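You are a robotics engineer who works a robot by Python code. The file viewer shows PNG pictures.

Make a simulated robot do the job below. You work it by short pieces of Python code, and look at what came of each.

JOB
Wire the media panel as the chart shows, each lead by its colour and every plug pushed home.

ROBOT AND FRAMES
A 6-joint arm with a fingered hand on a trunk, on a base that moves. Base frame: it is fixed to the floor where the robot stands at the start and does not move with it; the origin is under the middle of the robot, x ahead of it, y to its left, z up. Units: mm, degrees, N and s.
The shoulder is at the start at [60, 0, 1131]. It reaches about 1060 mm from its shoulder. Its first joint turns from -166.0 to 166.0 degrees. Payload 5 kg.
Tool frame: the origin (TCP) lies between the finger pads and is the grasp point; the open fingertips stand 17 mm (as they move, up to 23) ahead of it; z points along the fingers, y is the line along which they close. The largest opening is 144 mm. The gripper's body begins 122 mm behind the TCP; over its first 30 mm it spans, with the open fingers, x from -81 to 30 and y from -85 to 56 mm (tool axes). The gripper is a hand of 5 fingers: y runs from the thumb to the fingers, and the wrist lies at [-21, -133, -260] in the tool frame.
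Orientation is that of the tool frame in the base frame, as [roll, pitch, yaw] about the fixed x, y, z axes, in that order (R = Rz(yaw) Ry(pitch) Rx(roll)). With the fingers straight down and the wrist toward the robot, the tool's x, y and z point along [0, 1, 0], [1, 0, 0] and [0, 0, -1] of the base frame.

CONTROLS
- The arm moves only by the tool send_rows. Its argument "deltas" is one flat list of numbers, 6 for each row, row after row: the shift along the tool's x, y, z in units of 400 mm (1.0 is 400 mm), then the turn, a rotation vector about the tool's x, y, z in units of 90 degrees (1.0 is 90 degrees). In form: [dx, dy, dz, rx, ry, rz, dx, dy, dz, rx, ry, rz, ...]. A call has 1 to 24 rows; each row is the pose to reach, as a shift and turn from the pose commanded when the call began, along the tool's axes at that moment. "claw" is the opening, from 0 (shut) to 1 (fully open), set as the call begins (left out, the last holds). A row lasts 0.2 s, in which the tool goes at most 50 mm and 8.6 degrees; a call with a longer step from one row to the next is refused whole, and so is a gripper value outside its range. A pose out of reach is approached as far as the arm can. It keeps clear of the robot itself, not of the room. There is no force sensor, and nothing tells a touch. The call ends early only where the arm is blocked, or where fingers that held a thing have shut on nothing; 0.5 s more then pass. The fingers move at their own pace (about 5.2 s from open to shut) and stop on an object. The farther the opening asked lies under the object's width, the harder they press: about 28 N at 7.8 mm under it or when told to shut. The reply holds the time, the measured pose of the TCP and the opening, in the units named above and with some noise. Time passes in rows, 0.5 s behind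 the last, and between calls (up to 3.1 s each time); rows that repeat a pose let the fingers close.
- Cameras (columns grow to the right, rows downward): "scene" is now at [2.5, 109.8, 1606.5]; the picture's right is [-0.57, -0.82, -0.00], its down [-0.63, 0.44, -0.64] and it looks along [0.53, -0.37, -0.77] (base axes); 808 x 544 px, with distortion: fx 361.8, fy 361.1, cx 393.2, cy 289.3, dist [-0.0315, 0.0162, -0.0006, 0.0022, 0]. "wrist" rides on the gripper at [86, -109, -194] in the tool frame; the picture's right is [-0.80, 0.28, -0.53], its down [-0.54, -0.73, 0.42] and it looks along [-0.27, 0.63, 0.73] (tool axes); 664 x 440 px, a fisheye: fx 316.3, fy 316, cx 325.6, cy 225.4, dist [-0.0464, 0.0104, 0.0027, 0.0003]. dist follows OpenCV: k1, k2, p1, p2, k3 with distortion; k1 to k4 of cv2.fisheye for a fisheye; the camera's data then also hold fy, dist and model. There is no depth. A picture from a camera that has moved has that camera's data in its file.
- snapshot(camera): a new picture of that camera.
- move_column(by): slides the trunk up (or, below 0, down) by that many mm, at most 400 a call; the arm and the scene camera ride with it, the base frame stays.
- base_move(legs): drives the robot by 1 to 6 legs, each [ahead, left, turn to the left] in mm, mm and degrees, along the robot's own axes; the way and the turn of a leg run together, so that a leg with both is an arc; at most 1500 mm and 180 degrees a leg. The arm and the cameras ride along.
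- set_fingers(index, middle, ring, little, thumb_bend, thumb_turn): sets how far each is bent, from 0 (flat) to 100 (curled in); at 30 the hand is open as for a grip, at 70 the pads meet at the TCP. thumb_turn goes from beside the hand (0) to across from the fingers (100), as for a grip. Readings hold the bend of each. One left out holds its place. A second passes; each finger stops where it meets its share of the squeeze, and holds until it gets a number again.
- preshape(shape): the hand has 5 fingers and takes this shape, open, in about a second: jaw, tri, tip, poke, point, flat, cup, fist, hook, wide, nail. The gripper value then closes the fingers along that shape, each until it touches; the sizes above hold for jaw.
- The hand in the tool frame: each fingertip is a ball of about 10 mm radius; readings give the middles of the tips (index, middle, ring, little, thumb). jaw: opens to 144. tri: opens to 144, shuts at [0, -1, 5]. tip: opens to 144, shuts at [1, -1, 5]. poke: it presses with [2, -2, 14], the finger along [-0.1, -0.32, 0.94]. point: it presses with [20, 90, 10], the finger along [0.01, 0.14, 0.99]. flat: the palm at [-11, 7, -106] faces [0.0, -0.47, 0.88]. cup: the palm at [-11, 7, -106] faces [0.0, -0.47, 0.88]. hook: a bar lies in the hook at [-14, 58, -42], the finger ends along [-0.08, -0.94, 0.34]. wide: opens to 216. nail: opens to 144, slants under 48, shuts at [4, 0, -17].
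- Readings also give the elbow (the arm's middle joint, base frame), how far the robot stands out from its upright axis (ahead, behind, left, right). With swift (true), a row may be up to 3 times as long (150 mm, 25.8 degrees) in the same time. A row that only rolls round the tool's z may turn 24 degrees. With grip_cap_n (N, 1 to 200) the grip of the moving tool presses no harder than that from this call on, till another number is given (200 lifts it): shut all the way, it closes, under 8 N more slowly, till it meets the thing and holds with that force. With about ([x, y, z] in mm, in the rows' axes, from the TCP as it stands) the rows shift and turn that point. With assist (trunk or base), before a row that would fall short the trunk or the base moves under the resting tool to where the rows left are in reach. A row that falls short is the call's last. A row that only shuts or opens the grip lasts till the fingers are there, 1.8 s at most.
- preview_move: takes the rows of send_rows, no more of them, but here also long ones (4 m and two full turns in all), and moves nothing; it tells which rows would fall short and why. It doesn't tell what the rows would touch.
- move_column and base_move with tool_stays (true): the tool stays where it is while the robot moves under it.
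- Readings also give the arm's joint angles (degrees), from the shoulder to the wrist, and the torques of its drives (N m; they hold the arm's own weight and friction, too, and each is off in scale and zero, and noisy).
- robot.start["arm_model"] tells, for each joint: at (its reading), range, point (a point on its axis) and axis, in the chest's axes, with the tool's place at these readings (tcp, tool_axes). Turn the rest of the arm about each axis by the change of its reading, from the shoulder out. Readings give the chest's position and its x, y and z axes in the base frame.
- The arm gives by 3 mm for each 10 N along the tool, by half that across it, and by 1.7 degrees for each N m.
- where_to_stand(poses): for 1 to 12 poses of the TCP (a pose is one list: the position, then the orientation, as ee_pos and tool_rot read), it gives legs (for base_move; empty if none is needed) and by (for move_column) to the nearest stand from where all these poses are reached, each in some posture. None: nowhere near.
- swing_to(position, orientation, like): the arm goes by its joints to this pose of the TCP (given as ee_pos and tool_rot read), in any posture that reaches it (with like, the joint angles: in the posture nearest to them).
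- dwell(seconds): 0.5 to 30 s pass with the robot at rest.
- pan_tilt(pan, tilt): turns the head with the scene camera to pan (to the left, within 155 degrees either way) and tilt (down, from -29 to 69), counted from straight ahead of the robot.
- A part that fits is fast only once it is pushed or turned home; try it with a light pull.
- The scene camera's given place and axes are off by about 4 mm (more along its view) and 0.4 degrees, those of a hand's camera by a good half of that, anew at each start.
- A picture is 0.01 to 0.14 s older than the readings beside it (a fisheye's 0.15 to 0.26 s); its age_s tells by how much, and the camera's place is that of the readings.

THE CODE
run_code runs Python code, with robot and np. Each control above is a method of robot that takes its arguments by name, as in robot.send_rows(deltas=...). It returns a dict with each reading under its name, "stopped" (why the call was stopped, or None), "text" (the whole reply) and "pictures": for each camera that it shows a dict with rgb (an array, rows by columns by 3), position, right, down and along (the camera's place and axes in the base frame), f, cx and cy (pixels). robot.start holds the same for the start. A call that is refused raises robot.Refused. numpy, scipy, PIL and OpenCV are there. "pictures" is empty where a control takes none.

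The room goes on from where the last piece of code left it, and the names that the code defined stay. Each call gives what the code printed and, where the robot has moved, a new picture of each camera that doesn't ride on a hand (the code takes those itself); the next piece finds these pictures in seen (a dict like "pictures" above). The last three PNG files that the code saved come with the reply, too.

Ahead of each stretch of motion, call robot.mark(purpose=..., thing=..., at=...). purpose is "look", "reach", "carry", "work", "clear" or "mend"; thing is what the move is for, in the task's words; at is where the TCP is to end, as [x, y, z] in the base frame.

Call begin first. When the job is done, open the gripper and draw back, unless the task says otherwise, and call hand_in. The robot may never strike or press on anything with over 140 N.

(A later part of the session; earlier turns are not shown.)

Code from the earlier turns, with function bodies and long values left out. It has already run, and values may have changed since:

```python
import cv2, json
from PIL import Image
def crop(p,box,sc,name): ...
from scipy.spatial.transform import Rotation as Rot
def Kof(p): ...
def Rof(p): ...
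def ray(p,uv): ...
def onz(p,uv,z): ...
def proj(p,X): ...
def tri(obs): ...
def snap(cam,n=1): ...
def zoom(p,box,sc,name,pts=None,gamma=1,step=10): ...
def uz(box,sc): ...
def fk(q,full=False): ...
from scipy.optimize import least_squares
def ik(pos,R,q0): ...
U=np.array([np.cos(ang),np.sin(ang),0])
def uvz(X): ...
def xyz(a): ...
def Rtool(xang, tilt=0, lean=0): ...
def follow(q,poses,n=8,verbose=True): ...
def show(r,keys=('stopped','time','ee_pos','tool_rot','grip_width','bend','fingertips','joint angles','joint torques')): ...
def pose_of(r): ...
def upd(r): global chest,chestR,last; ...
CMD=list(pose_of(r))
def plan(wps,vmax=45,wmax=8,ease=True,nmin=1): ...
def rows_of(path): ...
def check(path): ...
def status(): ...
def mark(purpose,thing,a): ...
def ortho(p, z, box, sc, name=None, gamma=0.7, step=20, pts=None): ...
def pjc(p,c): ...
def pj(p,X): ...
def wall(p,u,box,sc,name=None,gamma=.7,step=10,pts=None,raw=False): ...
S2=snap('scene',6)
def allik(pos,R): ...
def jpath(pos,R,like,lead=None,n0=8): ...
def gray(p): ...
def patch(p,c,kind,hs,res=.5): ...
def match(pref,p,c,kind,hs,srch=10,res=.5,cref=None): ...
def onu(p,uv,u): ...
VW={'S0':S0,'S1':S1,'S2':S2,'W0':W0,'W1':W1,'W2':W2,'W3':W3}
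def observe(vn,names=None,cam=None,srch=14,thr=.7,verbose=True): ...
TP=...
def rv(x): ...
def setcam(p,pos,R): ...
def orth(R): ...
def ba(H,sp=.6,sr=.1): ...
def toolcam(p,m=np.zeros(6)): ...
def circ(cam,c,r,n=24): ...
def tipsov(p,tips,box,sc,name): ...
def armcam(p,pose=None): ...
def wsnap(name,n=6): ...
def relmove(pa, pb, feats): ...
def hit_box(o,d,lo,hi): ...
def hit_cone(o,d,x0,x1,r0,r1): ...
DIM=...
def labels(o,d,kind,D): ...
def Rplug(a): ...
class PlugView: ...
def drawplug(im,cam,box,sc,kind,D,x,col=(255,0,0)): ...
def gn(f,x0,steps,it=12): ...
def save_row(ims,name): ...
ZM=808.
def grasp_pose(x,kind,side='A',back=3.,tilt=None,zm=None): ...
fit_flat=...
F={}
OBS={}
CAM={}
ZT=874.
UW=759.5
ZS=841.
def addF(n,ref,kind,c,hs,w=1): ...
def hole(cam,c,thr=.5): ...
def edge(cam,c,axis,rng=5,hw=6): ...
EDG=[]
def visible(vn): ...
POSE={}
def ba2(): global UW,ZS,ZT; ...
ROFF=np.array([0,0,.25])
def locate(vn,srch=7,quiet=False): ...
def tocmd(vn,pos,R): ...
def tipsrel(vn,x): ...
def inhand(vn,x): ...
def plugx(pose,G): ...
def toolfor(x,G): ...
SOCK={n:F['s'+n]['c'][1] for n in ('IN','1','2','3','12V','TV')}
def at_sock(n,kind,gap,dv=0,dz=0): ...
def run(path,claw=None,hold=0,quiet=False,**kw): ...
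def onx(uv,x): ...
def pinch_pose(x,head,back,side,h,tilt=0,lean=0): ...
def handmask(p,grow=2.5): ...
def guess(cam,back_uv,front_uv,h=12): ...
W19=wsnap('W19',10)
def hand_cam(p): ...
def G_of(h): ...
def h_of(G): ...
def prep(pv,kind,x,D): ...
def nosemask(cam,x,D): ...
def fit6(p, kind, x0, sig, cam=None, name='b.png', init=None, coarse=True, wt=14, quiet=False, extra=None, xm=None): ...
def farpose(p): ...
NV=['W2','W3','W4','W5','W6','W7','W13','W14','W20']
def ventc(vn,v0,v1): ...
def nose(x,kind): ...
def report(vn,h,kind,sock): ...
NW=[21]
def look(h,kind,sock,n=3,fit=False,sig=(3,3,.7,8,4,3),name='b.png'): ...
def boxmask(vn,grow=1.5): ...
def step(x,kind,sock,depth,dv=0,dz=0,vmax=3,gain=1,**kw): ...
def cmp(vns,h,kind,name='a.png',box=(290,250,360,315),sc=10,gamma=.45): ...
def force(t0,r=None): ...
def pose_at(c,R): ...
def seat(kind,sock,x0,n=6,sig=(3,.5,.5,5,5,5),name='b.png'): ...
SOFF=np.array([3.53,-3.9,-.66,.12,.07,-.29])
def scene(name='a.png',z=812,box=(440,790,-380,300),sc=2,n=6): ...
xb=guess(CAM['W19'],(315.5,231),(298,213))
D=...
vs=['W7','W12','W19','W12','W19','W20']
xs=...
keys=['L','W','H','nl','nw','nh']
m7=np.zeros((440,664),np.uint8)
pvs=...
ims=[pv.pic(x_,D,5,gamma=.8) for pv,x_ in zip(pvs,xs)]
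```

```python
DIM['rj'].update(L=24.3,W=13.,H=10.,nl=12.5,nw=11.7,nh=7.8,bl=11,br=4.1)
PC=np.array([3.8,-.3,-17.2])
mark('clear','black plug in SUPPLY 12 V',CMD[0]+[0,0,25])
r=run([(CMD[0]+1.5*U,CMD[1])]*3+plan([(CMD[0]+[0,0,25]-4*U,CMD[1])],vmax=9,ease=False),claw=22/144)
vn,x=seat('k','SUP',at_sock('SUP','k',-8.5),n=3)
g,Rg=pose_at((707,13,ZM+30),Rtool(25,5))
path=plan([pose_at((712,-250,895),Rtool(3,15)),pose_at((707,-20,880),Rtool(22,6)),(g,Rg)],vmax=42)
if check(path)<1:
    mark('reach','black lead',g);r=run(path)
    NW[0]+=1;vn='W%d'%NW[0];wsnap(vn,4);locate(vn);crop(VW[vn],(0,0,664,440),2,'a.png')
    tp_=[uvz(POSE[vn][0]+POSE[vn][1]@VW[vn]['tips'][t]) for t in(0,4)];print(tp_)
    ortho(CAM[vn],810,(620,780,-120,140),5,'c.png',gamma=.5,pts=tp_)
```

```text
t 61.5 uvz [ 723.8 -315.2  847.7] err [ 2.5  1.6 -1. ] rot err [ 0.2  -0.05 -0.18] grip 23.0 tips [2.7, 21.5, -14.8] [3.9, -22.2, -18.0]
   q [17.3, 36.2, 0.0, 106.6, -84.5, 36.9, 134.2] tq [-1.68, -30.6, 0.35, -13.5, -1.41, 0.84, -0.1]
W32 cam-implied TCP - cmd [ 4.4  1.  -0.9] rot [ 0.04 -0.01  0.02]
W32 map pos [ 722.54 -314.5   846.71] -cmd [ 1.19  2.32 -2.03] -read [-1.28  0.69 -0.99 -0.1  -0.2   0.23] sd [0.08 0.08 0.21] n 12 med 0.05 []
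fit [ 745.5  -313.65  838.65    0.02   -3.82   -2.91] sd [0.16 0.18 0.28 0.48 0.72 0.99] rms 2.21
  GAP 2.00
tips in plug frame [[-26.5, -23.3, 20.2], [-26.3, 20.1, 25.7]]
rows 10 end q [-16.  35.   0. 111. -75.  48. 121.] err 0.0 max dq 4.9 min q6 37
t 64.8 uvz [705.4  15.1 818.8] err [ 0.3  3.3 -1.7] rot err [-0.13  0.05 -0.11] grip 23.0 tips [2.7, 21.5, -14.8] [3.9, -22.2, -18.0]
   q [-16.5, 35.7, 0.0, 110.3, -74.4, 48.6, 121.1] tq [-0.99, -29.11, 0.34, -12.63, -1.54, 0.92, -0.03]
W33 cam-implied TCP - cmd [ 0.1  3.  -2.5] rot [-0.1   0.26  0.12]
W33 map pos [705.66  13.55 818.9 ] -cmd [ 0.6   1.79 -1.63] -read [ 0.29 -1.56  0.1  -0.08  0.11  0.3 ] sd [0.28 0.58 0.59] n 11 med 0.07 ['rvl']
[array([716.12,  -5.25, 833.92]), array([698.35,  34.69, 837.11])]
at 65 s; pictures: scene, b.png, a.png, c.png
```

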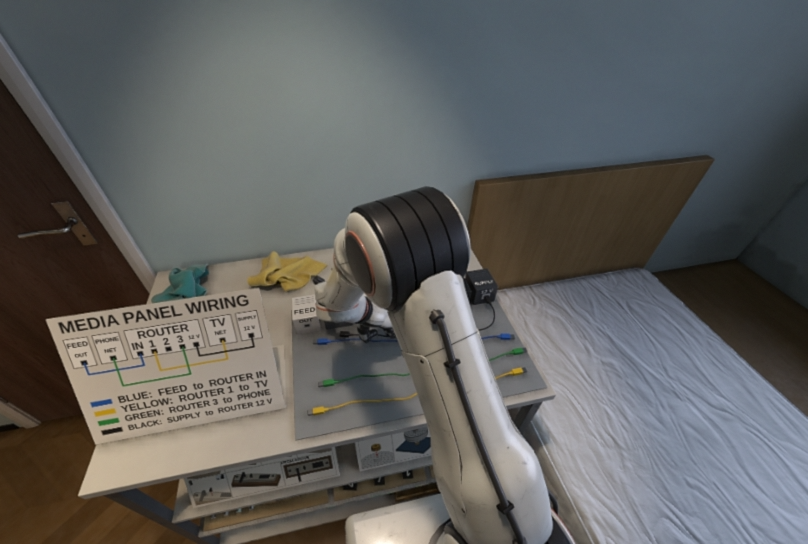

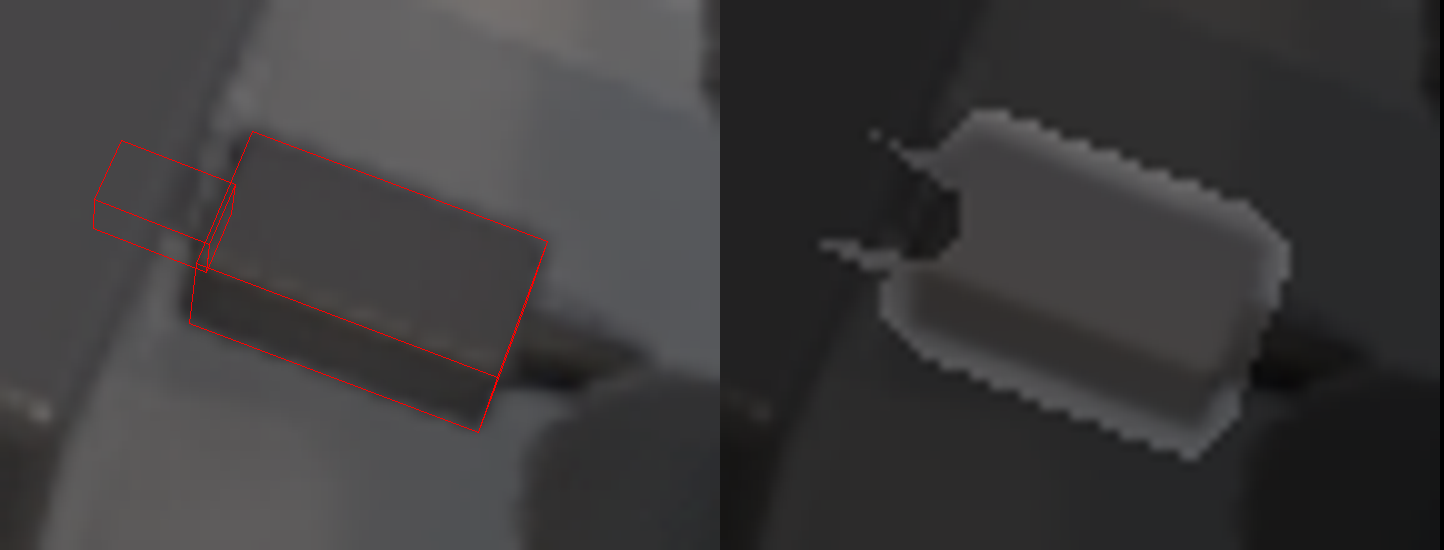

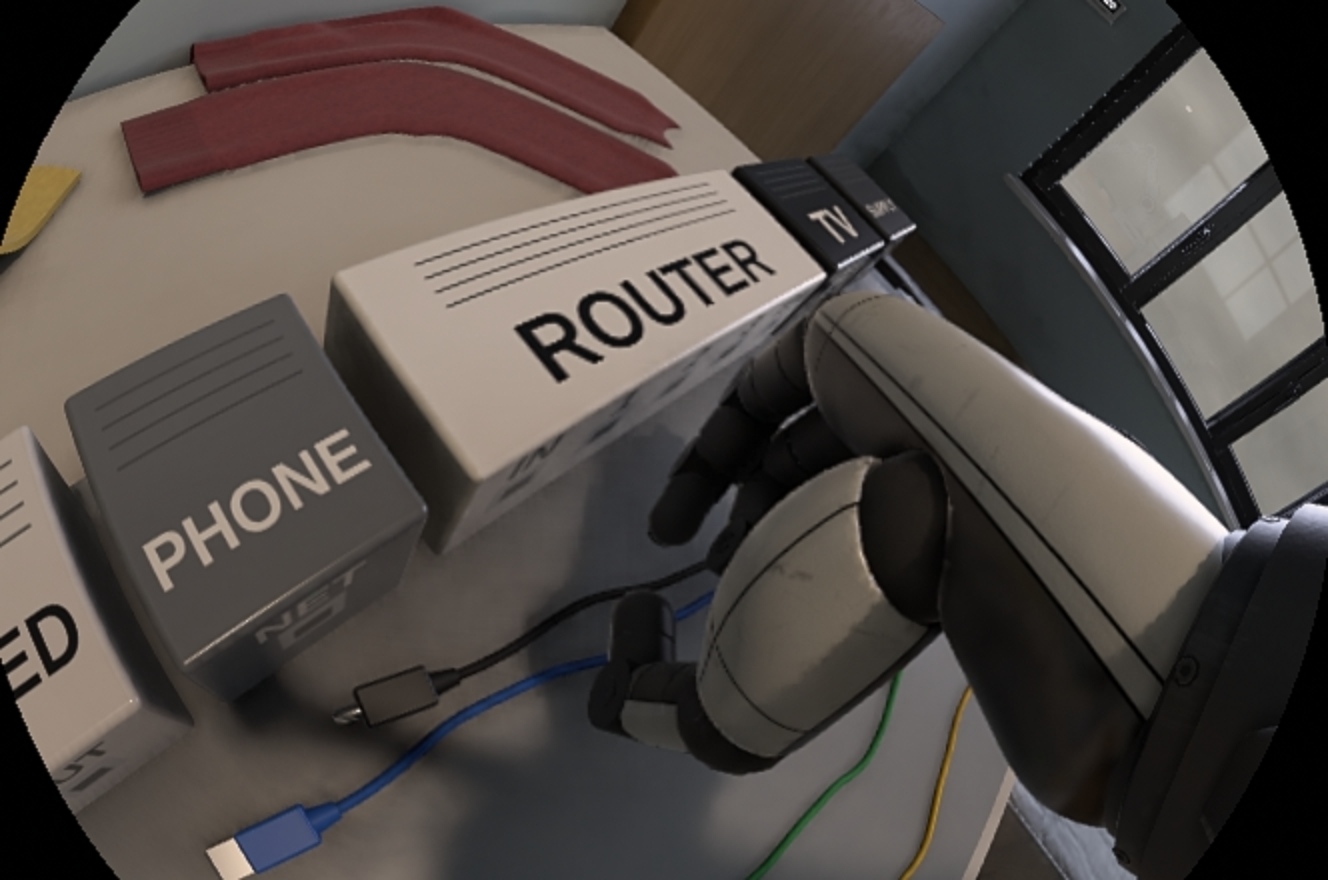

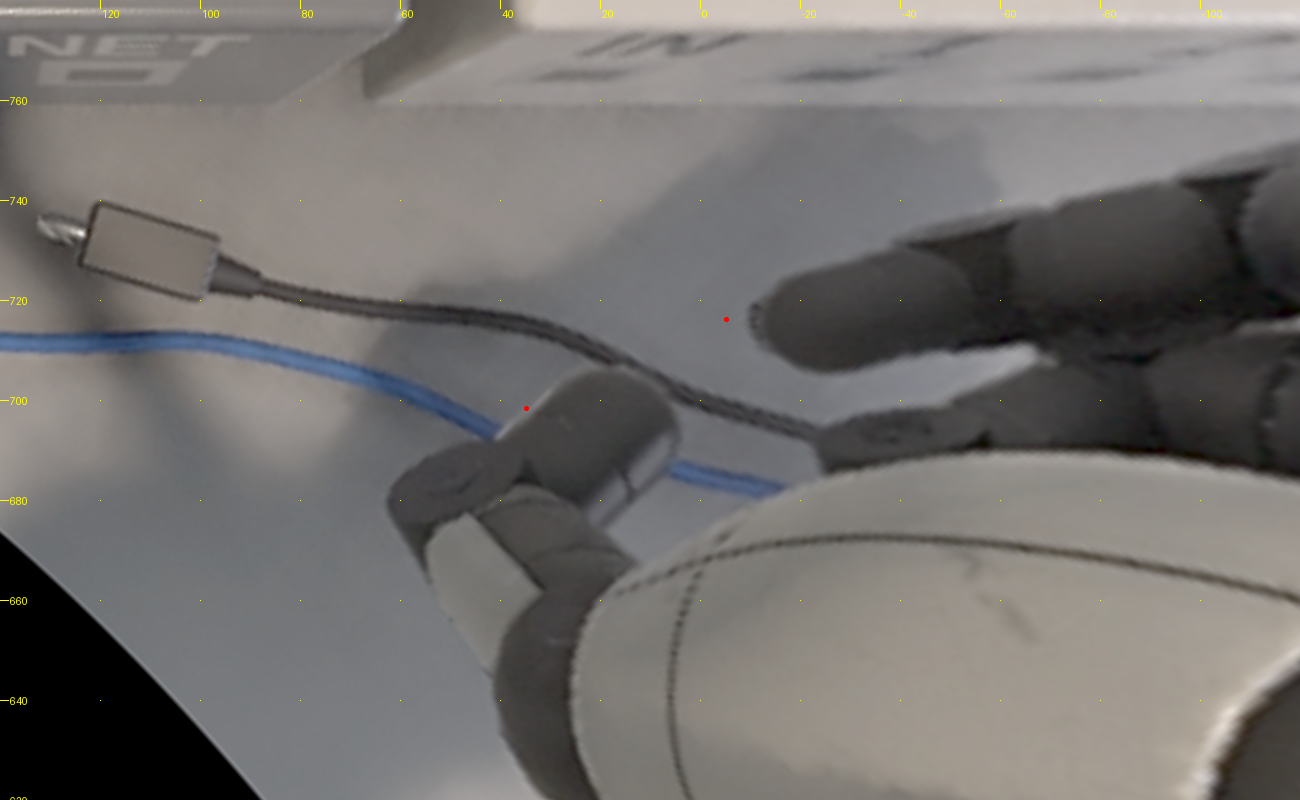

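```python
PC=(VW[vn]['tips'][0]+VW[vn]['tips'][4])/2;print(PC)
wp=[tocmd(vn,*pose_at(c,Rtool(hd,tl,2.5))) for c,hd,tl in [((710.5,8,ZM+18),26,3),((710,8,ZM+10.4),26,2),((700,11,ZM+10.2),29,1),((672,25,ZM+10.2),45,0),((648,42,ZM+10.2),58,0)]]
path=plan(wp,vmax=10,wmax=5)
if check(path)<1:
    mark('work','black lead',wp[-1][0]);r=run(path)
    NW[0]+=1;vn='W%d'%NW[0];wsnap(vn,4);locate(vn);crop(VW[vn],(0,0,664,440),2,'a.png')
    tp_=[uvz(POSE[vn][0]+POSE[vn][1]@VW[vn]['tips'][t]) for t in(0,4)];print(tp_)
    ortho(CAM[vn],814,(580,780,-40,220),5,'c.png',gamma=.5,pts=tp_)
```

```text
[  3.3   -0.35 -16.4 ]
rows 11 end q [ -17.   29.    0.  129. -109.   34.  135.] err 0.0 max dq 5.4 min q6 34
t 67.3 uvz [646.5  36.3 802.7] err [-0.  -0.5 -0.8] rot err [-0.41  0.01 -0.  ] grip 22.7 tips [2.7, 21.5, -14.8] [3.9, -22.2, -18.0]
   q [-17.7, 29.3, 0.0, 127.8, -107.9, 34.4, 134.2] tq [-1.87, -23.07, 0.24, -10.13, -0.82, 1.51, -0.14]
W34 cam-implied TCP - cmd [ 1.7  0.9 -0.5] rot [-0.52 -0.02  0.1 ]
W34 map pos [649.55  35.39 802.41] -cmd [ 2.99 -1.45 -1.05] -read [ 3.03 -0.95 -0.29  0.06 -0.24 -0.95] sd [0.43 0.44 0.58] n 7 med 0.07 ['sIN', 's1']
[array([668.39,  26.28, 818.24]), array([632.37,  51.24, 819.32])]
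at 67 s; pictures: scene, a.png, c.png
```

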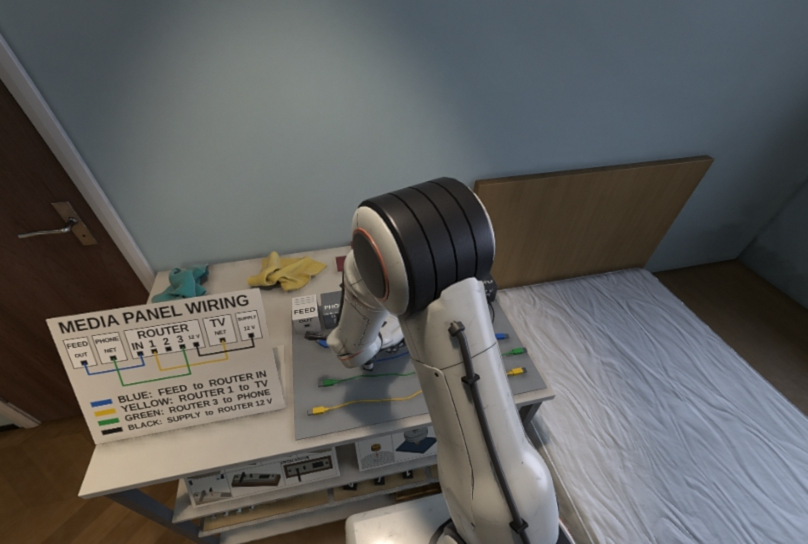

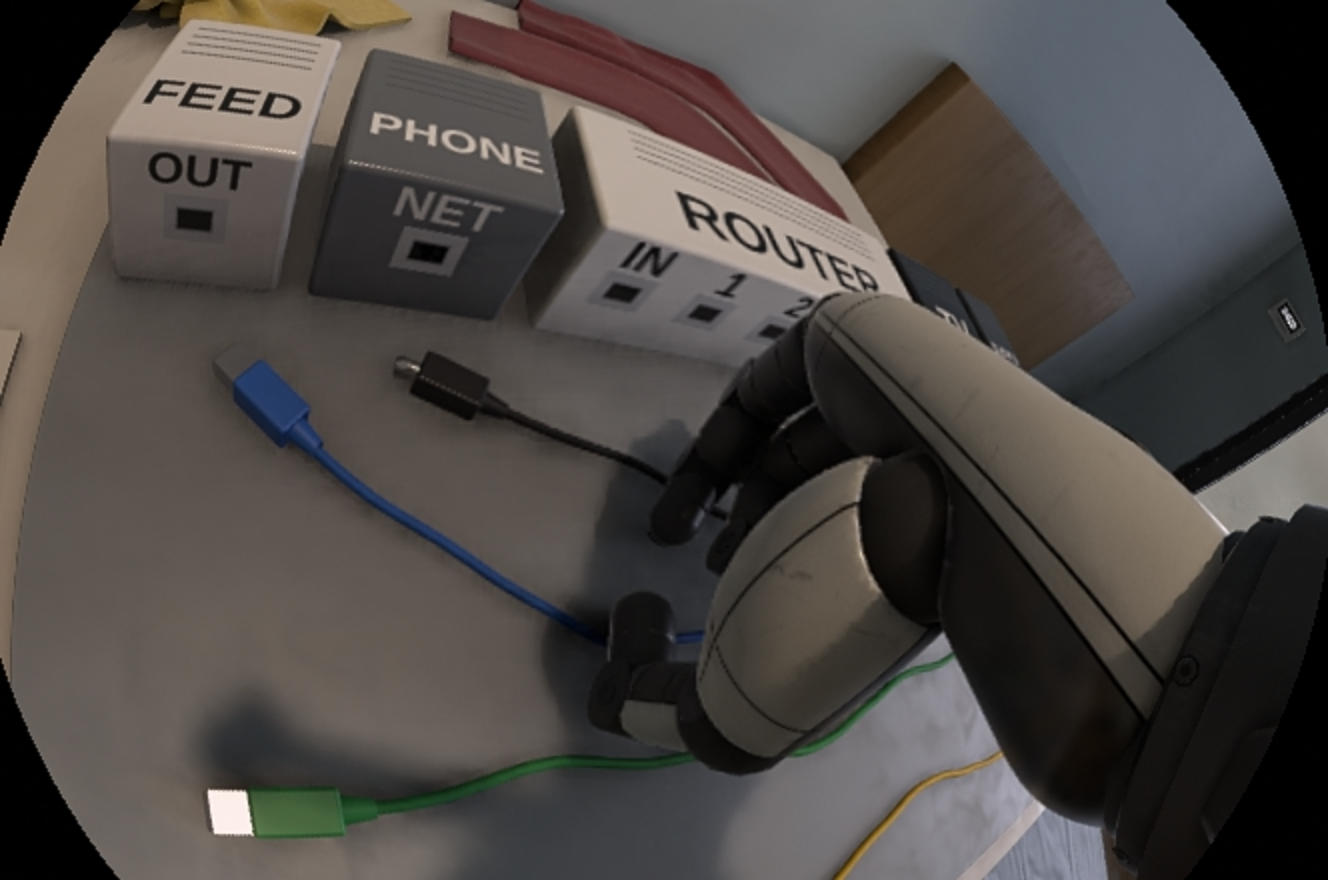

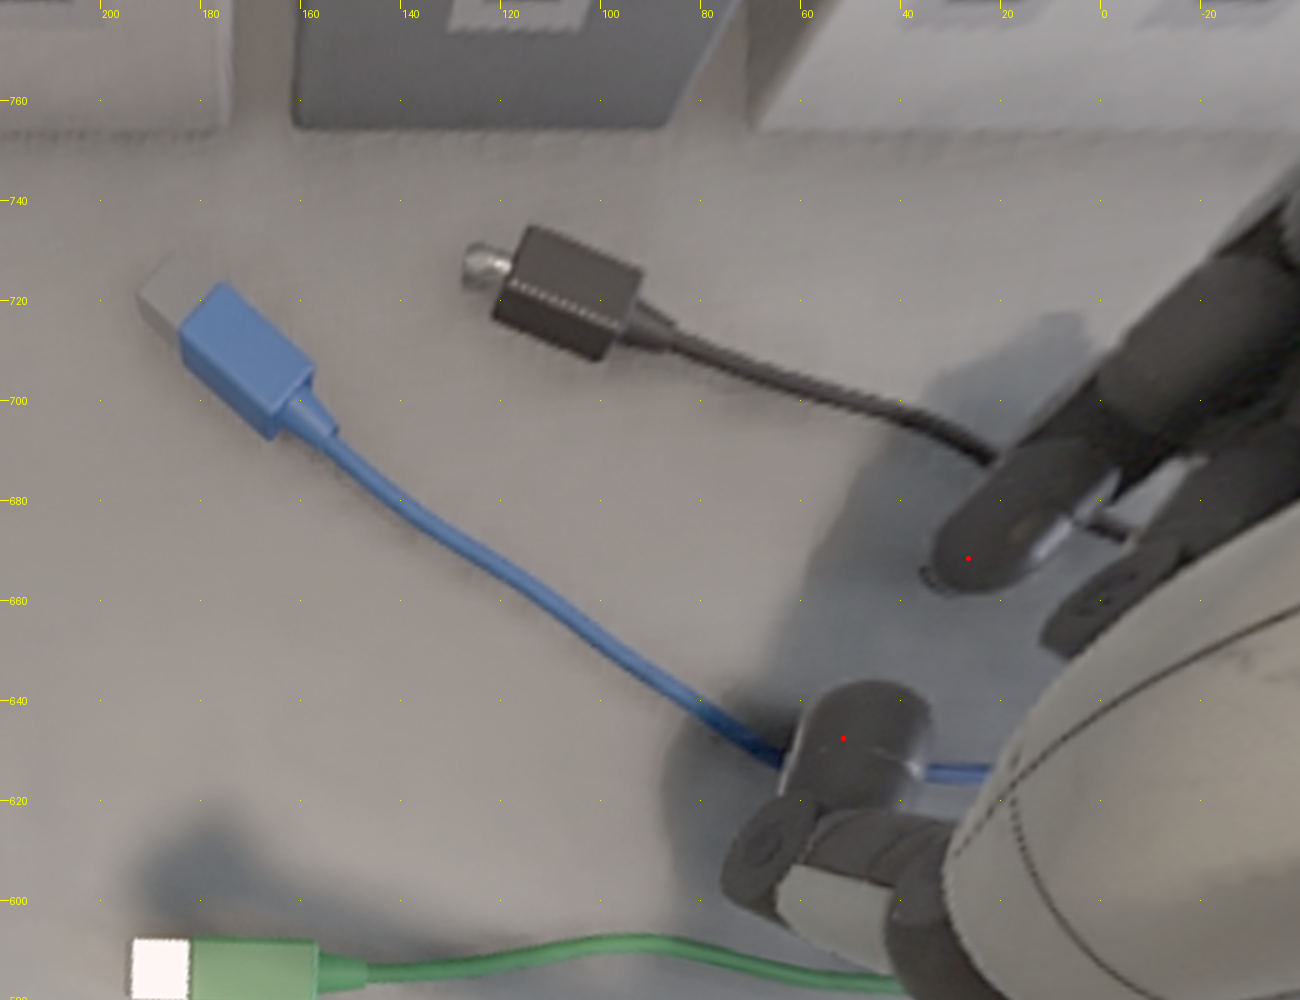

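```python
# chart corners
SC=scene('a.png');cb=uz((30,260),4);Sx=setcam(S2,S2['position']+xyz(SOFF[:3]),rv(xyz(SOFF[3:]))@orth(Rof(S2)))
BR=uvz(onz(Sx,[cb(1020,590)],807))[0];BL=uvz(onz(Sx,[cb(262,740)],807))[0]
for z in (1040,1055,1070): print(uvz(onz(Sx,[cb(914,112),cb(62,240)],z)).round(0).tolist())
print(BR,BL)
a=np.array(ortho(CAM['W33'],ZT,(750,850,-60,260),4,gamma=.6,step=10));b=np.array(ortho(CAM['W34'],ZT,(750,850,-60,260),4,gamma=.6,step=10));c=np.array(wall(CAM['W34'],UW,(800,880,-60,260),4))
Image.fromarray(np.r_[a,b,c]).save('b.png')
```

```text
[[720.0, 285.0, 1040.0], [719.0, 723.0, 1040.0]]
[[704.0, 280.0, 1055.0], [702.0, 707.0, 1055.0]]
[[687.0, 276.0, 1070.0], [686.0, 691.0, 1070.0]]
[543.69 277.36 807.  ] [540.2  695.21 807.  ]
at 67 s; pictures: a.png, b.png
```

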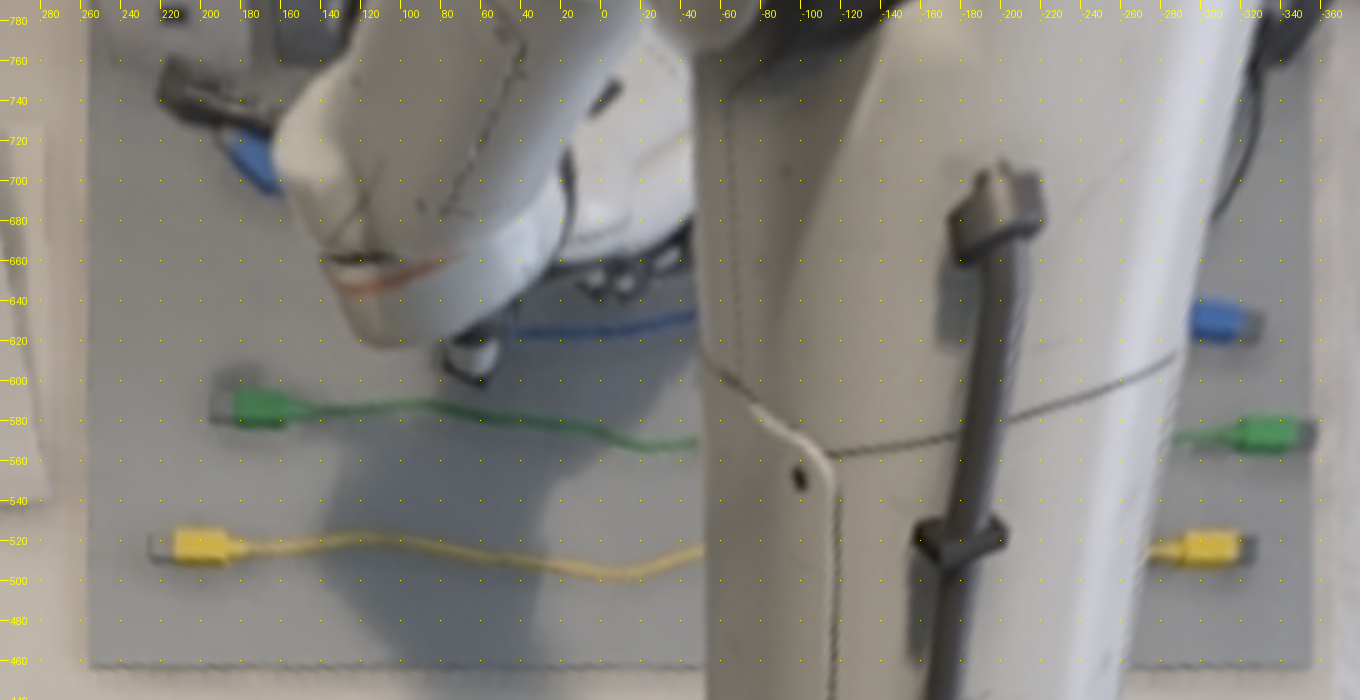

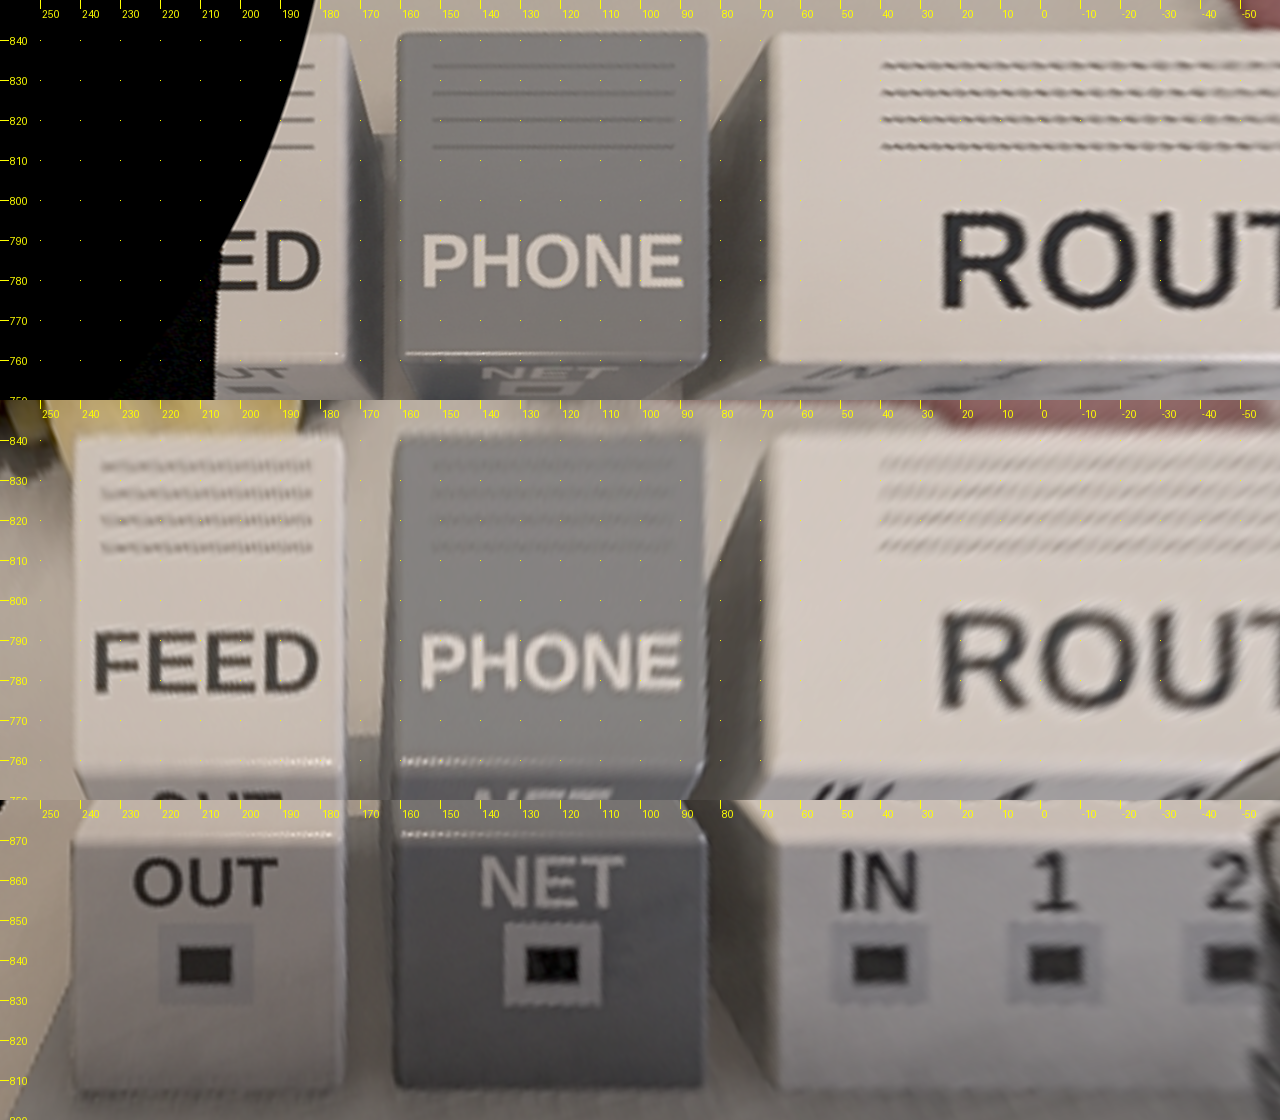

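```python
for n,c,hs in [('PH',(785,143),(10,14)),('ON',(785,116),(10,14)),('pE',(785,96),(10,9)),('pvl',(823,150),(14,6)),('pvr',(823,94),(14,6)),('fD',(785,189),(10,11)),('fvr',(823,183),(13,5)),('R1',(785,14),(15,14)),('O',(785,-11),(15,12)),('rvl',(823,38),(14,8))]: addF(n,'W33','top',c+(ZT,),hs)
for n,c,hs in [('fFE',(785,224),(10,15)),('fvl',(823,232),(14,6))]: addF(n,'W34','top',c+(ZT,),hs)
for n,v in(('FEED',208.7),('PHONE',122)):
    c,w_,h_=hole(CAM['W34'],(UW,v,ZS));addF('s'+n,'W34','wall',c,(13,15));print(n,c,w_,h_)
for n,v,hw in(('wOUT',208.5,20),('wNET',122,20),('wIN',40,13),('w1',-4,8)): addF(n,'W34','wall',(UW,v,859.5),(8.5,hw))
for n,v,hw in(('w2',-47,9),('w3',-91,9),('w12',-135,20),('wNT',-220,20)): addF(n,'W2','wall',(UW,v,859.5),(8.5,hw))
for v in (230,210,190,150,125,100,55,30,0): uv,c=edge(CAM['W34'],(UW,v,808),2,3);EDG.append(('W34','bot',uv))
US=UW;UL=UW
def ba2():
    global ZT,US,UL,ZS
    fn=[n for n in F];nf=len(fn);isS=np.array([F[n]['kind']=='wall' and n[0]=='s' for n in fn]);isL=np.array([F[n]['kind']=='wall' and n[0]!='s' for n in fn]);isT=np.array([F[n]['kind']=='top' and n[:2]!='x_' for n in fn])
    def unp(x):
        zt,zs,us,ul=x[:4];X=x[4:4+3*nf].reshape(-1,3).copy();d=x[4+3*nf:].reshape(-1,6)
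        X[isS,0]=us;X[isS,2]=zs;X[isL,0]=ul;X[isT,2]=zt
        return x[:4],X,d,{v:(TP[v][0]+xyz(d[i,:3]),rv(xyz(d[i,3:]))@TP[v][1]) for i,v in enumerate(NV)}
    ids={v:[i for i,n in enumerate(fn) if (v,n) in OBS] for v in NV};ob={v:np.array([OBS[v,fn[i]] for i in ids[v]]).reshape(-1,2) for v in NV};ww={v:np.array([F[fn[i]]['w'] for i in ids[v]])[:,None] for v in NV}
    er=[ray(setcam(VW[v],np.zeros(3),np.eye(3)),[uv])[0] for v,k,uv in EDG]
    def f(x):
        g,X,d,Ps=unp(x);C={v:armcam(VW[v],Ps[v]) for v in NV};res=[]
        for v in NV: res.append(((pj(C[v],xyz(X[ids[v]]))-ob[v])*ww[v]/.15).ravel())
        for (v,k,uv),dr in zip(EDG,er):
            o=uvz(C[v]['position']);dd=uvz(Rof(C[v])@dr);z=ZM if k=='bot' else g[0]-1.5;res.append([(o[0]+dd[0]*(z-o[2])/dd[2]-UW)/.4])
        t=VW['W5']['tips'][0];res.append([((Ps['W5'][0]+Ps['W5'][1]@t)[2]-ZM-9.4)/.1])
        res.append((d/[3,3,3,.4,.4,.4]).ravel());res.append((x[4:4+3*nf]-x0[4:4+3*nf])*1e-3)
        return np.concatenate(res)
    x0=np.r_[ZT,ZS,US,UL,np.concatenate([F[n]['c'] for n in fn]),np.concatenate([np.r_[uvz(POSE[v][0]-TP[v][0]),uvz(np.degrees(Rot.from_matrix(POSE[v][1]@TP[v][1].T).as_rotvec()))] for v in NV])]
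    s=least_squares(f,x0,x_scale='jac',max_nfev=8);s=least_squares(f,s.x,loss='soft_l1',f_scale=1.5,x_scale='jac',max_nfev=10)
    (ZT,ZS,US,UL),X,d,Ps=unp(s.x);sd=np.sqrt(np.diag(np.linalg.pinv(s.jac.T@s.jac)))
    print('cost',round(s.cost,1),len(s.fun),'ZT,ZS,US,UL',s.x[:4],sd[:4])
    for i,v in enumerate(NV):
        POSE[v]=Ps[v];CAM[v]=armcam(VW[v],Ps[v]);e=pj(CAM[v],xyz(X[ids[v]]))-ob[v];print(v,d[i],'n',len(e),'rms',e.std().round(2),[(fn[j],a.round(1).tolist()) for j,a in zip(ids[v],e) if abs(a).max()>.5])
    for n,Y in zip(fn,X): F[n]['c']=Y
    for n in ('FEED','PHONE','IN','1','2','3','12V','TV'): SOCK[n]=F['s'+n]['c'][1]
    print({k:round(float(v),2) for k,v in SOCK.items()})
NV=['W2','W3','W4','W5','W6','W14','W20','W26','W33','W34']
for rep in range(2):
    for v in NV: observe(v,visible(v),CAM[v],srch=3,thr=.8,verbose=False)
    ba2()
print(ventc('W33',92,152),ventc('W34',182,235),ventc('W20',-339,-286),ventc('W20',-254,-185))
```

```text
FEED [759.5  208.62 838.56] 13.386509 9.3629675
PHONE [759.5  121.86 838.66] 13.230306 9.110144
cost 36.9 501 ZT,ZS,US,UL [871.45 839.36 758.96 759.29] [0.25 0.36 0.25 0.25]
W2 [-1.52  0.91 -1.99 -0.23  0.26  0.17] n 22 rms 0.08 []
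W3 [ 1.08  0.91 -2.75 -0.17 -0.12  0.12] n 16 rms 0.09 []
W4 [ 0.42 -0.32 -1.02 -0.05 -0.04  0.25] n 13 rms 0.12 []
W5 [ 0.4  -0.34  0.85 -0.21 -0.14  0.24] n 13 rms 0.1 []
W6 [ 0.87  0.68 -0.05  0.01 -0.18  0.69] n 13 rms 0.11 []
W14 [-0.69 -0.41  0.91  0.06  0.22  0.37] n 5 rms 0.1 []
W20 [ 0.91  0.25 -1.1   0.19 -0.06  0.55] n 8 rms 0.06 []
W26 [ 0.67  0.23  0.09 -0.01 -0.15  0.27] n 12 rms 0.18 [('rB', [-0.7, 0.1])]
W33 [ 0.13 -1.07  0.32 -0.05  0.14  0.33] n 18 rms 0.06 []
W34 [ 3.11 -0.85 -0.09  0.13 -0.16 -0.91] n 18 rms 0.06 []
{'IN': 40.55, '1': -3.16, '2': -46.79, '3': -90.52, '12V': -134.3, 'TV': -219.01, 'SUP': -313.4, 'FEED': 208.62, 'PHONE': 122.16}
cost 37.7 501 ZT,ZS,US,UL [871.45 839.36 758.95 759.29] [0.25 0.36 0.25 0.25]
W2 [-1.51  0.94 -1.98 -0.25  0.26  0.16] n 22 rms 0.08 []
W3 [ 1.08  0.91 -2.75 -0.18 -0.12  0.12] n 16 rms 0.09 []
W4 [ 0.42 -0.31 -1.02 -0.05 -0.04  0.25] n 13 rms 0.12 []
W5 [ 0.4  -0.33  0.85 -0.22 -0.15  0.24] n 13 rms 0.1 []
W6 [ 0.87  0.69 -0.04  0.01 -0.18  0.69] n 13 rms 0.11 []
W14 [-0.69 -0.4   0.93  0.07  0.22  0.37] n 5 rms 0.1 []
W20 [ 0.9   0.25 -1.07  0.19 -0.05  0.55] n 8 rms 0.06 []
W26 [ 0.67  0.22  0.11 -0.02 -0.14  0.26] n 12 rms 0.19 [('rB', [-0.7, 0.1])]
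W33 [ 0.13 -1.11  0.28 -0.06  0.13  0.33] n 18 rms 0.06 []
W34 [ 3.12 -0.87 -0.06  0.12 -0.13 -0.93] n 18 rms 0.06 []
{'IN': 40.53, '1': -3.17, '2': -46.79, '3': -90.52, '12V': -134.29, 'TV': -219.01, 'SUP': -313.4, 'FEED': 208.56, 'PHONE': 122.14}
122.125 208.375 -312.8125 -219.1875
at 67 s; pictures: none, as the robot has not moved
```

```python
SOCK['SUP']=-312.7;F['rB']['w']=.2;F['sB']['w']=.2
import inspect
def locate(vn,srch=7,quiet=False):
    p=VW[vn];d=np.r_[0,0,0,ROFF];P_=lambda d:(TP[vn][0]+xyz(d[:3]),rv(xyz(d[3:]))@TP[vn][1])
    for s_ in (srch,2.5):
        CAM[vn]=armcam(p,P_(d));vis=[n for n in visible(vn) if n not in HIDDEN]
        if vis: observe(vn,vis,CAM[vn],srch=s_,thr=.8,verbose=False)
        ns=[n for n in F if (vn,n) in OBS]
        if not ns: print(vn,'no map features');POSE[vn]=P_(d);return POSE[vn]
        X=xyz([F[n]['c'] for n in ns]);ob=np.array([OBS[vn,n] for n in ns]);w_=np.array([F[n]['w'] for n in ns])[:,None]
        f=lambda d:np.r_[((pj(armcam(p,P_(d)),X)-ob)*w_/.15).ravel(),d[:3]/2,(d[3:]-ROFF)/[.25,.25,.6]]
        s=least_squares(f,d,loss='soft_l1');s=least_squares(f,s.x,loss='cauchy',f_scale=2);d=s.x
    POSE[vn]=P_(d);CAM[vn]=armcam(p,POSE[vn]);e=pj(CAM[vn],X)-ob;sd=np.sqrt(np.diag(np.linalg.pinv(s.jac.T@s.jac)))
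    bad=[n for n,a in zip(ns,e) if abs(a).max()>.7]
    for n in bad: OBS.pop((vn,n))
    if not quiet: print(vn,'map pos',uvz(POSE[vn][0]),'-cmd',uvz(POSE[vn][0]-p['cmd'][0]),'-read',d,'sd',sd[:3],'n',len(ns),'med',np.median(abs(e)).round(2),bad)
    return POSE[vn]
HIDDEN=set();ROFF=np.array([0,0,.1])
def chartd(P_):
    P_=uvz(np.array(P_));a=np.array([543.7,277,807]);e=np.array([146.3,0,260]);L=np.linalg.norm(e);e/=L
    t=np.clip((P_-a)@e,0,L);Q=a+t[:,None]*e;Q[:,1]=np.clip(P_[:,1],277,695);return np.linalg.norm(P_-Q,axis=1)
def check(path):
    q=np.array(last['joint angles']);em=0;dq=0;m6=999;cl=np.full(4,999.)
    for p_,R_ in path:
        q2,e=ik(p_,R_,q);em=max(em,e);dq=max(dq,abs(q2-q).max());q=q2;m6=min(m6,abs(q[5]));ps=fk(q,True)[2];T=lambda a:p_+R_@np.array(a,float)
        cl=np.minimum(cl,[chartd(np.r_[np.linspace(ps[3],ps[5],15),np.linspace(ps[5],T([-21,-133,-260]),4),np.linspace(T([-21,-133,-260]),T([-21,-76,-184]),5)]).min()-45,chartd(np.linspace(T([86,-109,-194]),T([-21,-110,-225]),6)).min()-22,chartd([T([-70,-20,-110]),T([-70,40,-80]),T([5,58,-45]),T([5,-65,-85]),T([20,45,-85])]).min()-15,999])
    print('rows',len(path),'end q',q.round(0),'err',round(em,1),'max dq',round(dq,1),'min |q6|',round(m6),'chart clearance arm/cam/hand',cl[:3].round(0))
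    return em if cl.min()>8 else 99
def view(n=4,name='a.png'):
    NW[0]+=1;vn='W%d'%NW[0];wsnap(vn,n);locate(vn)
    if name: crop(VW[vn],(0,0,664,440),2,name)
    return vn
def tipsmap(vn): return np.array([uvz(POSE[vn][0]+POSE[vn][1]@VW[vn]['tips'][t]) for t in(0,4)])
def idx_at(c,R): return xyz(c)-R@np.array(last['fingertips'][0]),R
wp=[tocmd('W33',*idx_at(c,Rtool(hd,tl,2.5))) for c,hd,tl in [((672,31,ZM+24),56,0),((712,66,ZM+30),34,3),((719,72,ZM+24),30,3)]]
path=plan(wp,vmax=16,wmax=7)
if check(path)<1:
    mark('reach','black lead',wp[-1][0]);r=run(path);vn=view();print(tipsmap(vn))
    x=fit_flat(VW[vn],'k',np.array([721,106,814,70,0,0.]),cam=CAM[vn],keys=('L','W','H'));tipsrel(vn,x)
    ortho(CAM[vn],814,(640,780,0,200),5,'c.png',gamma=.5,pts=tipsmap(vn))
```

```text
rows 7 end q [-25.  38.   0. 106. -74.  54. 119.] err 0.0 max dq 7.8 min |q6| 34 chart clearance arm/cam/hand [ 68.  44. 132.]
t 69.2 uvz [708.5  89.4 815.5] err [ 2.   2.5 -2.1] rot err [-0.28  0.13  0.08] grip 23.0 tips [2.7, 21.5, -14.8] [2.8, -22.9, -18.3]
   q [-25.0, 39.4, 0.0, 104.9, -74.0, 55.0, 118.1] tq [-0.64, -30.29, -0.24, -12.83, -1.61, 0.98, -0.08]
W35 cam-implied TCP - cmd [ 2.9  3.5 -3. ] rot [-0.3   0.38  0.23]
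W35 map pos [709.19  87.5  815.8 ] -cmd [ 2.71  0.67 -1.81] -read [ 0.67 -1.87  0.3  -0.09  0.18  0.17] sd [0.1  0.07 0.16] n 17 med 0.05 []
[[721.31  70.48 831.67]
 [698.96 108.98 833.17]]
plug [722.25 107.6  813.    70.6    0.     0.  ] [23.86 12.72  9.99] rms 4.14
tips in plug frame [[-35.3, -11.4, 18.7], [-6.4, 22.4, 20.2]]
at 69 s; pictures: scene, a.png, b.png, c.png
```

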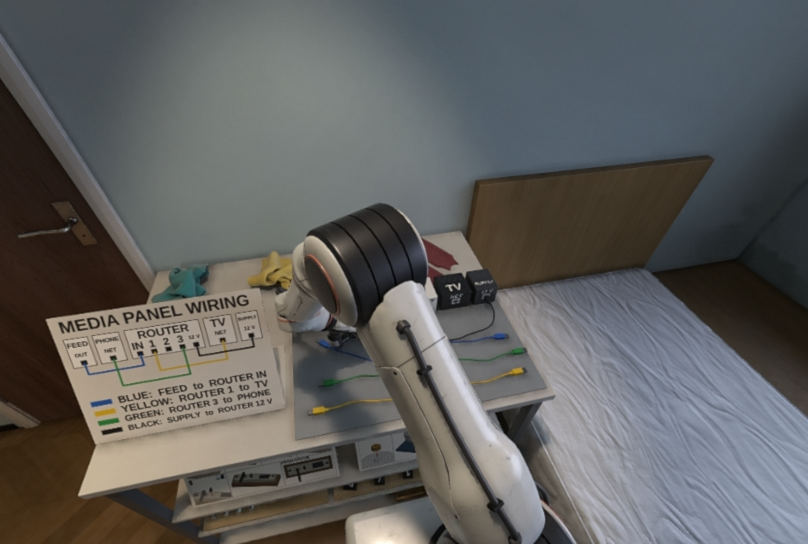

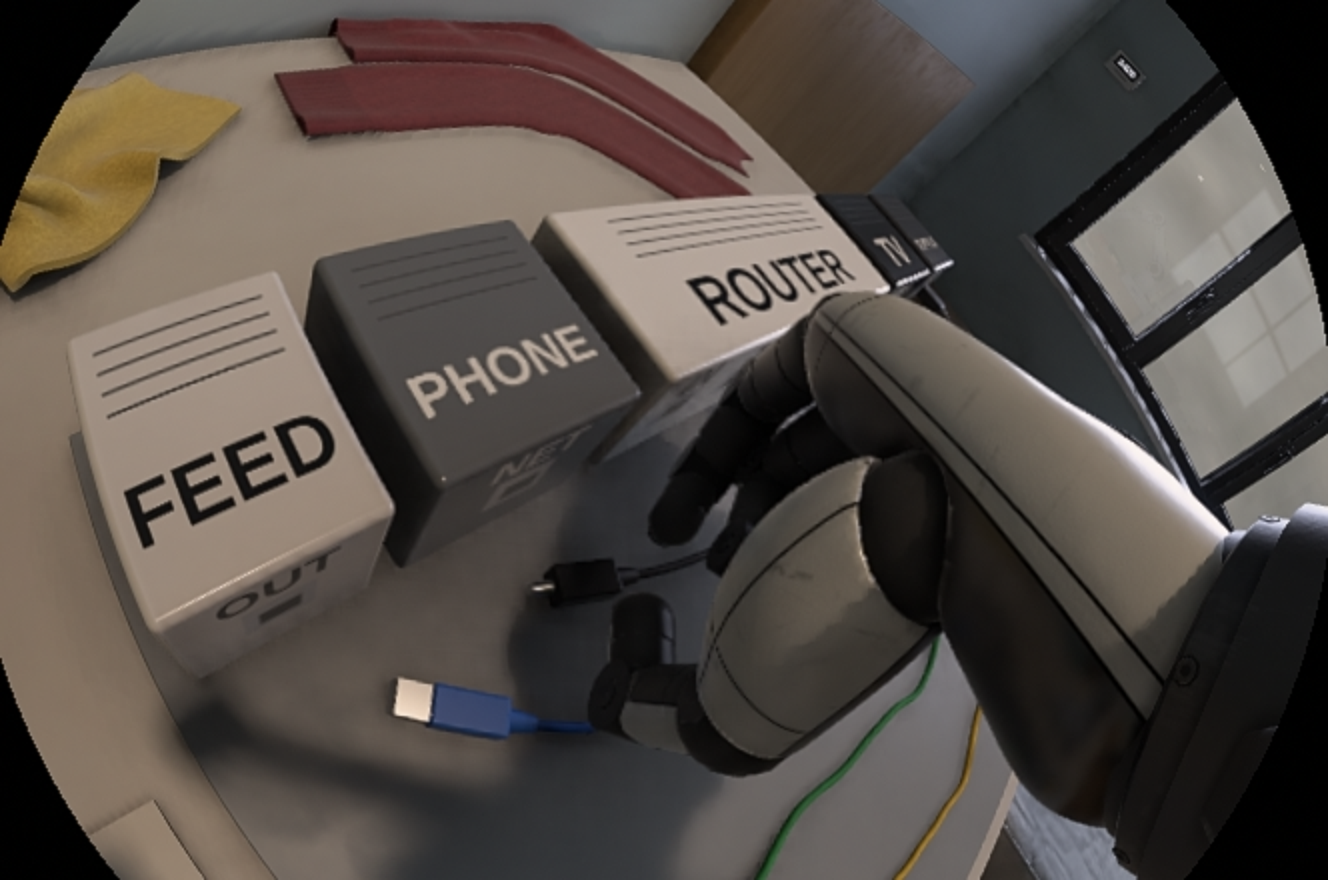

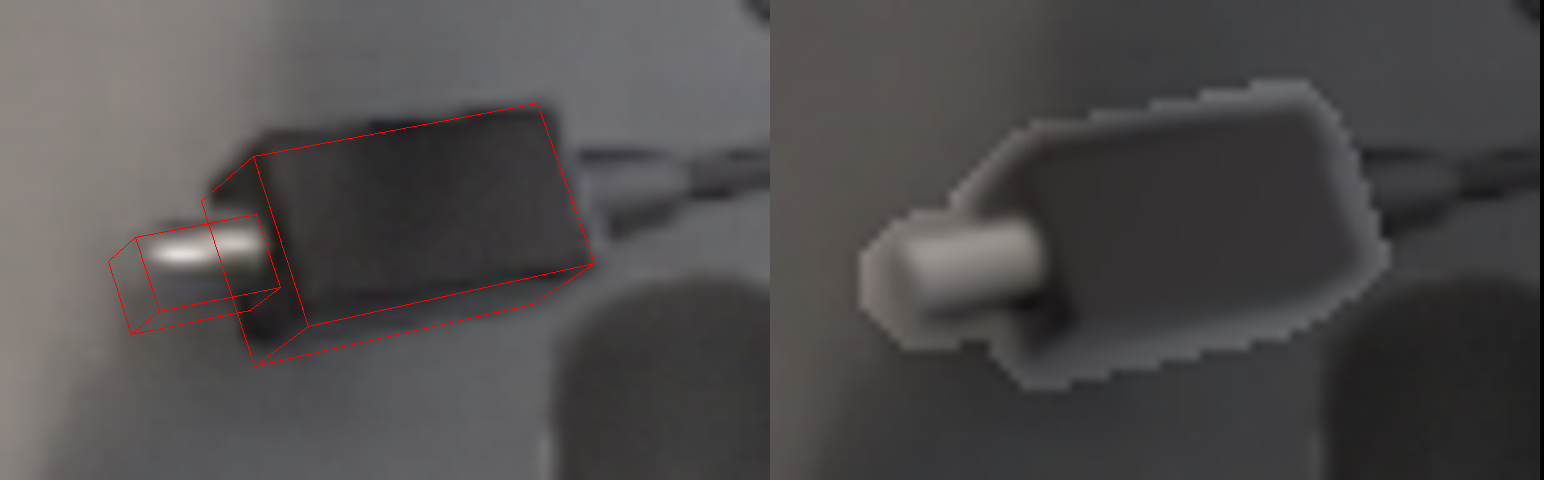

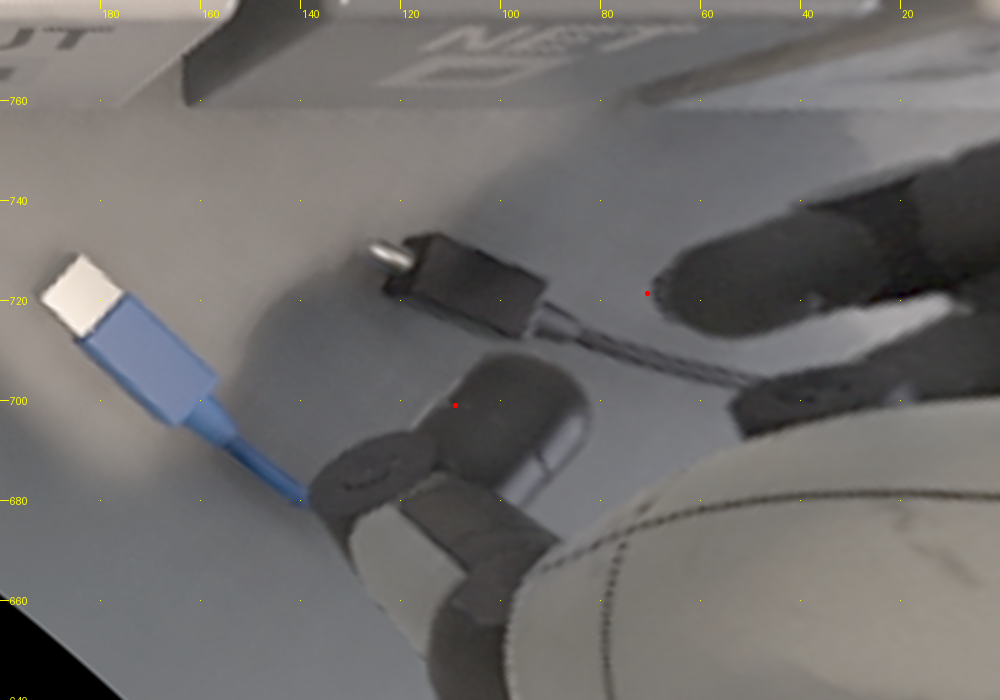

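```python
addF('fFE',vn,'top',(785,224,ZT),(10,15));addF('fvl',vn,'top',(823,232,ZT),(14,6));NV.append(vn)
wp=[tocmd(vn,*idx_at(c,Rtool(hd,tl,2.5))) for c,hd,tl in [((727,82,ZM+15),26,3),((726,84,ZM+10.2),26,3),((712,85,ZM+10),33,1),((682,88,ZM+10),50,0)]]
path=plan(wp,vmax=9,wmax=5)
if check(path)<1:
    mark('work','black lead',wp[-1][0]);r=run(path);vn=view();print(tipsmap(vn))
    ortho(CAM[vn],818,(600,780,0,200),5,'c.png',gamma=.5,pts=tipsmap(vn))
```

```text
rows 10 end q [-26.  33.   0. 119. -89.  42. 125.] err 0.0 max dq 3.6 min |q6| 42 chart clearance arm/cam/hand [ 41.  14. 115.]
t 71.5 uvz [663.4 100.1 803.1] err [ 1.8  1.5 -1. ] rot err [-0.03  0.21 -0.04] grip 23.0 tips [2.7, 21.5, -14.8] [2.8, -22.9, -18.3]
   q [-26.0, 33.9, 0.0, 118.3, -87.8, 42.3, 123.5] tq [-0.76, -26.37, 0.15, -11.99, -1.1, 1.25, -0.13]
W36 cam-implied TCP - cmd [ 3.6  2.7 -2.7] rot [-0.18  0.28  0.12]
W36 map pos [663.97  98.62 802.84] -cmd [ 2.37 -0.03 -1.25] -read [ 0.6  -1.51 -0.26 -0.18  0.02  0.28] sd [0.15 0.07 0.24] n 17 med 0.03 []
[[681.68  87.23 818.49]
 [647.65 115.92 820.21]]
at 72 s; pictures: scene, a.png, c.png
```

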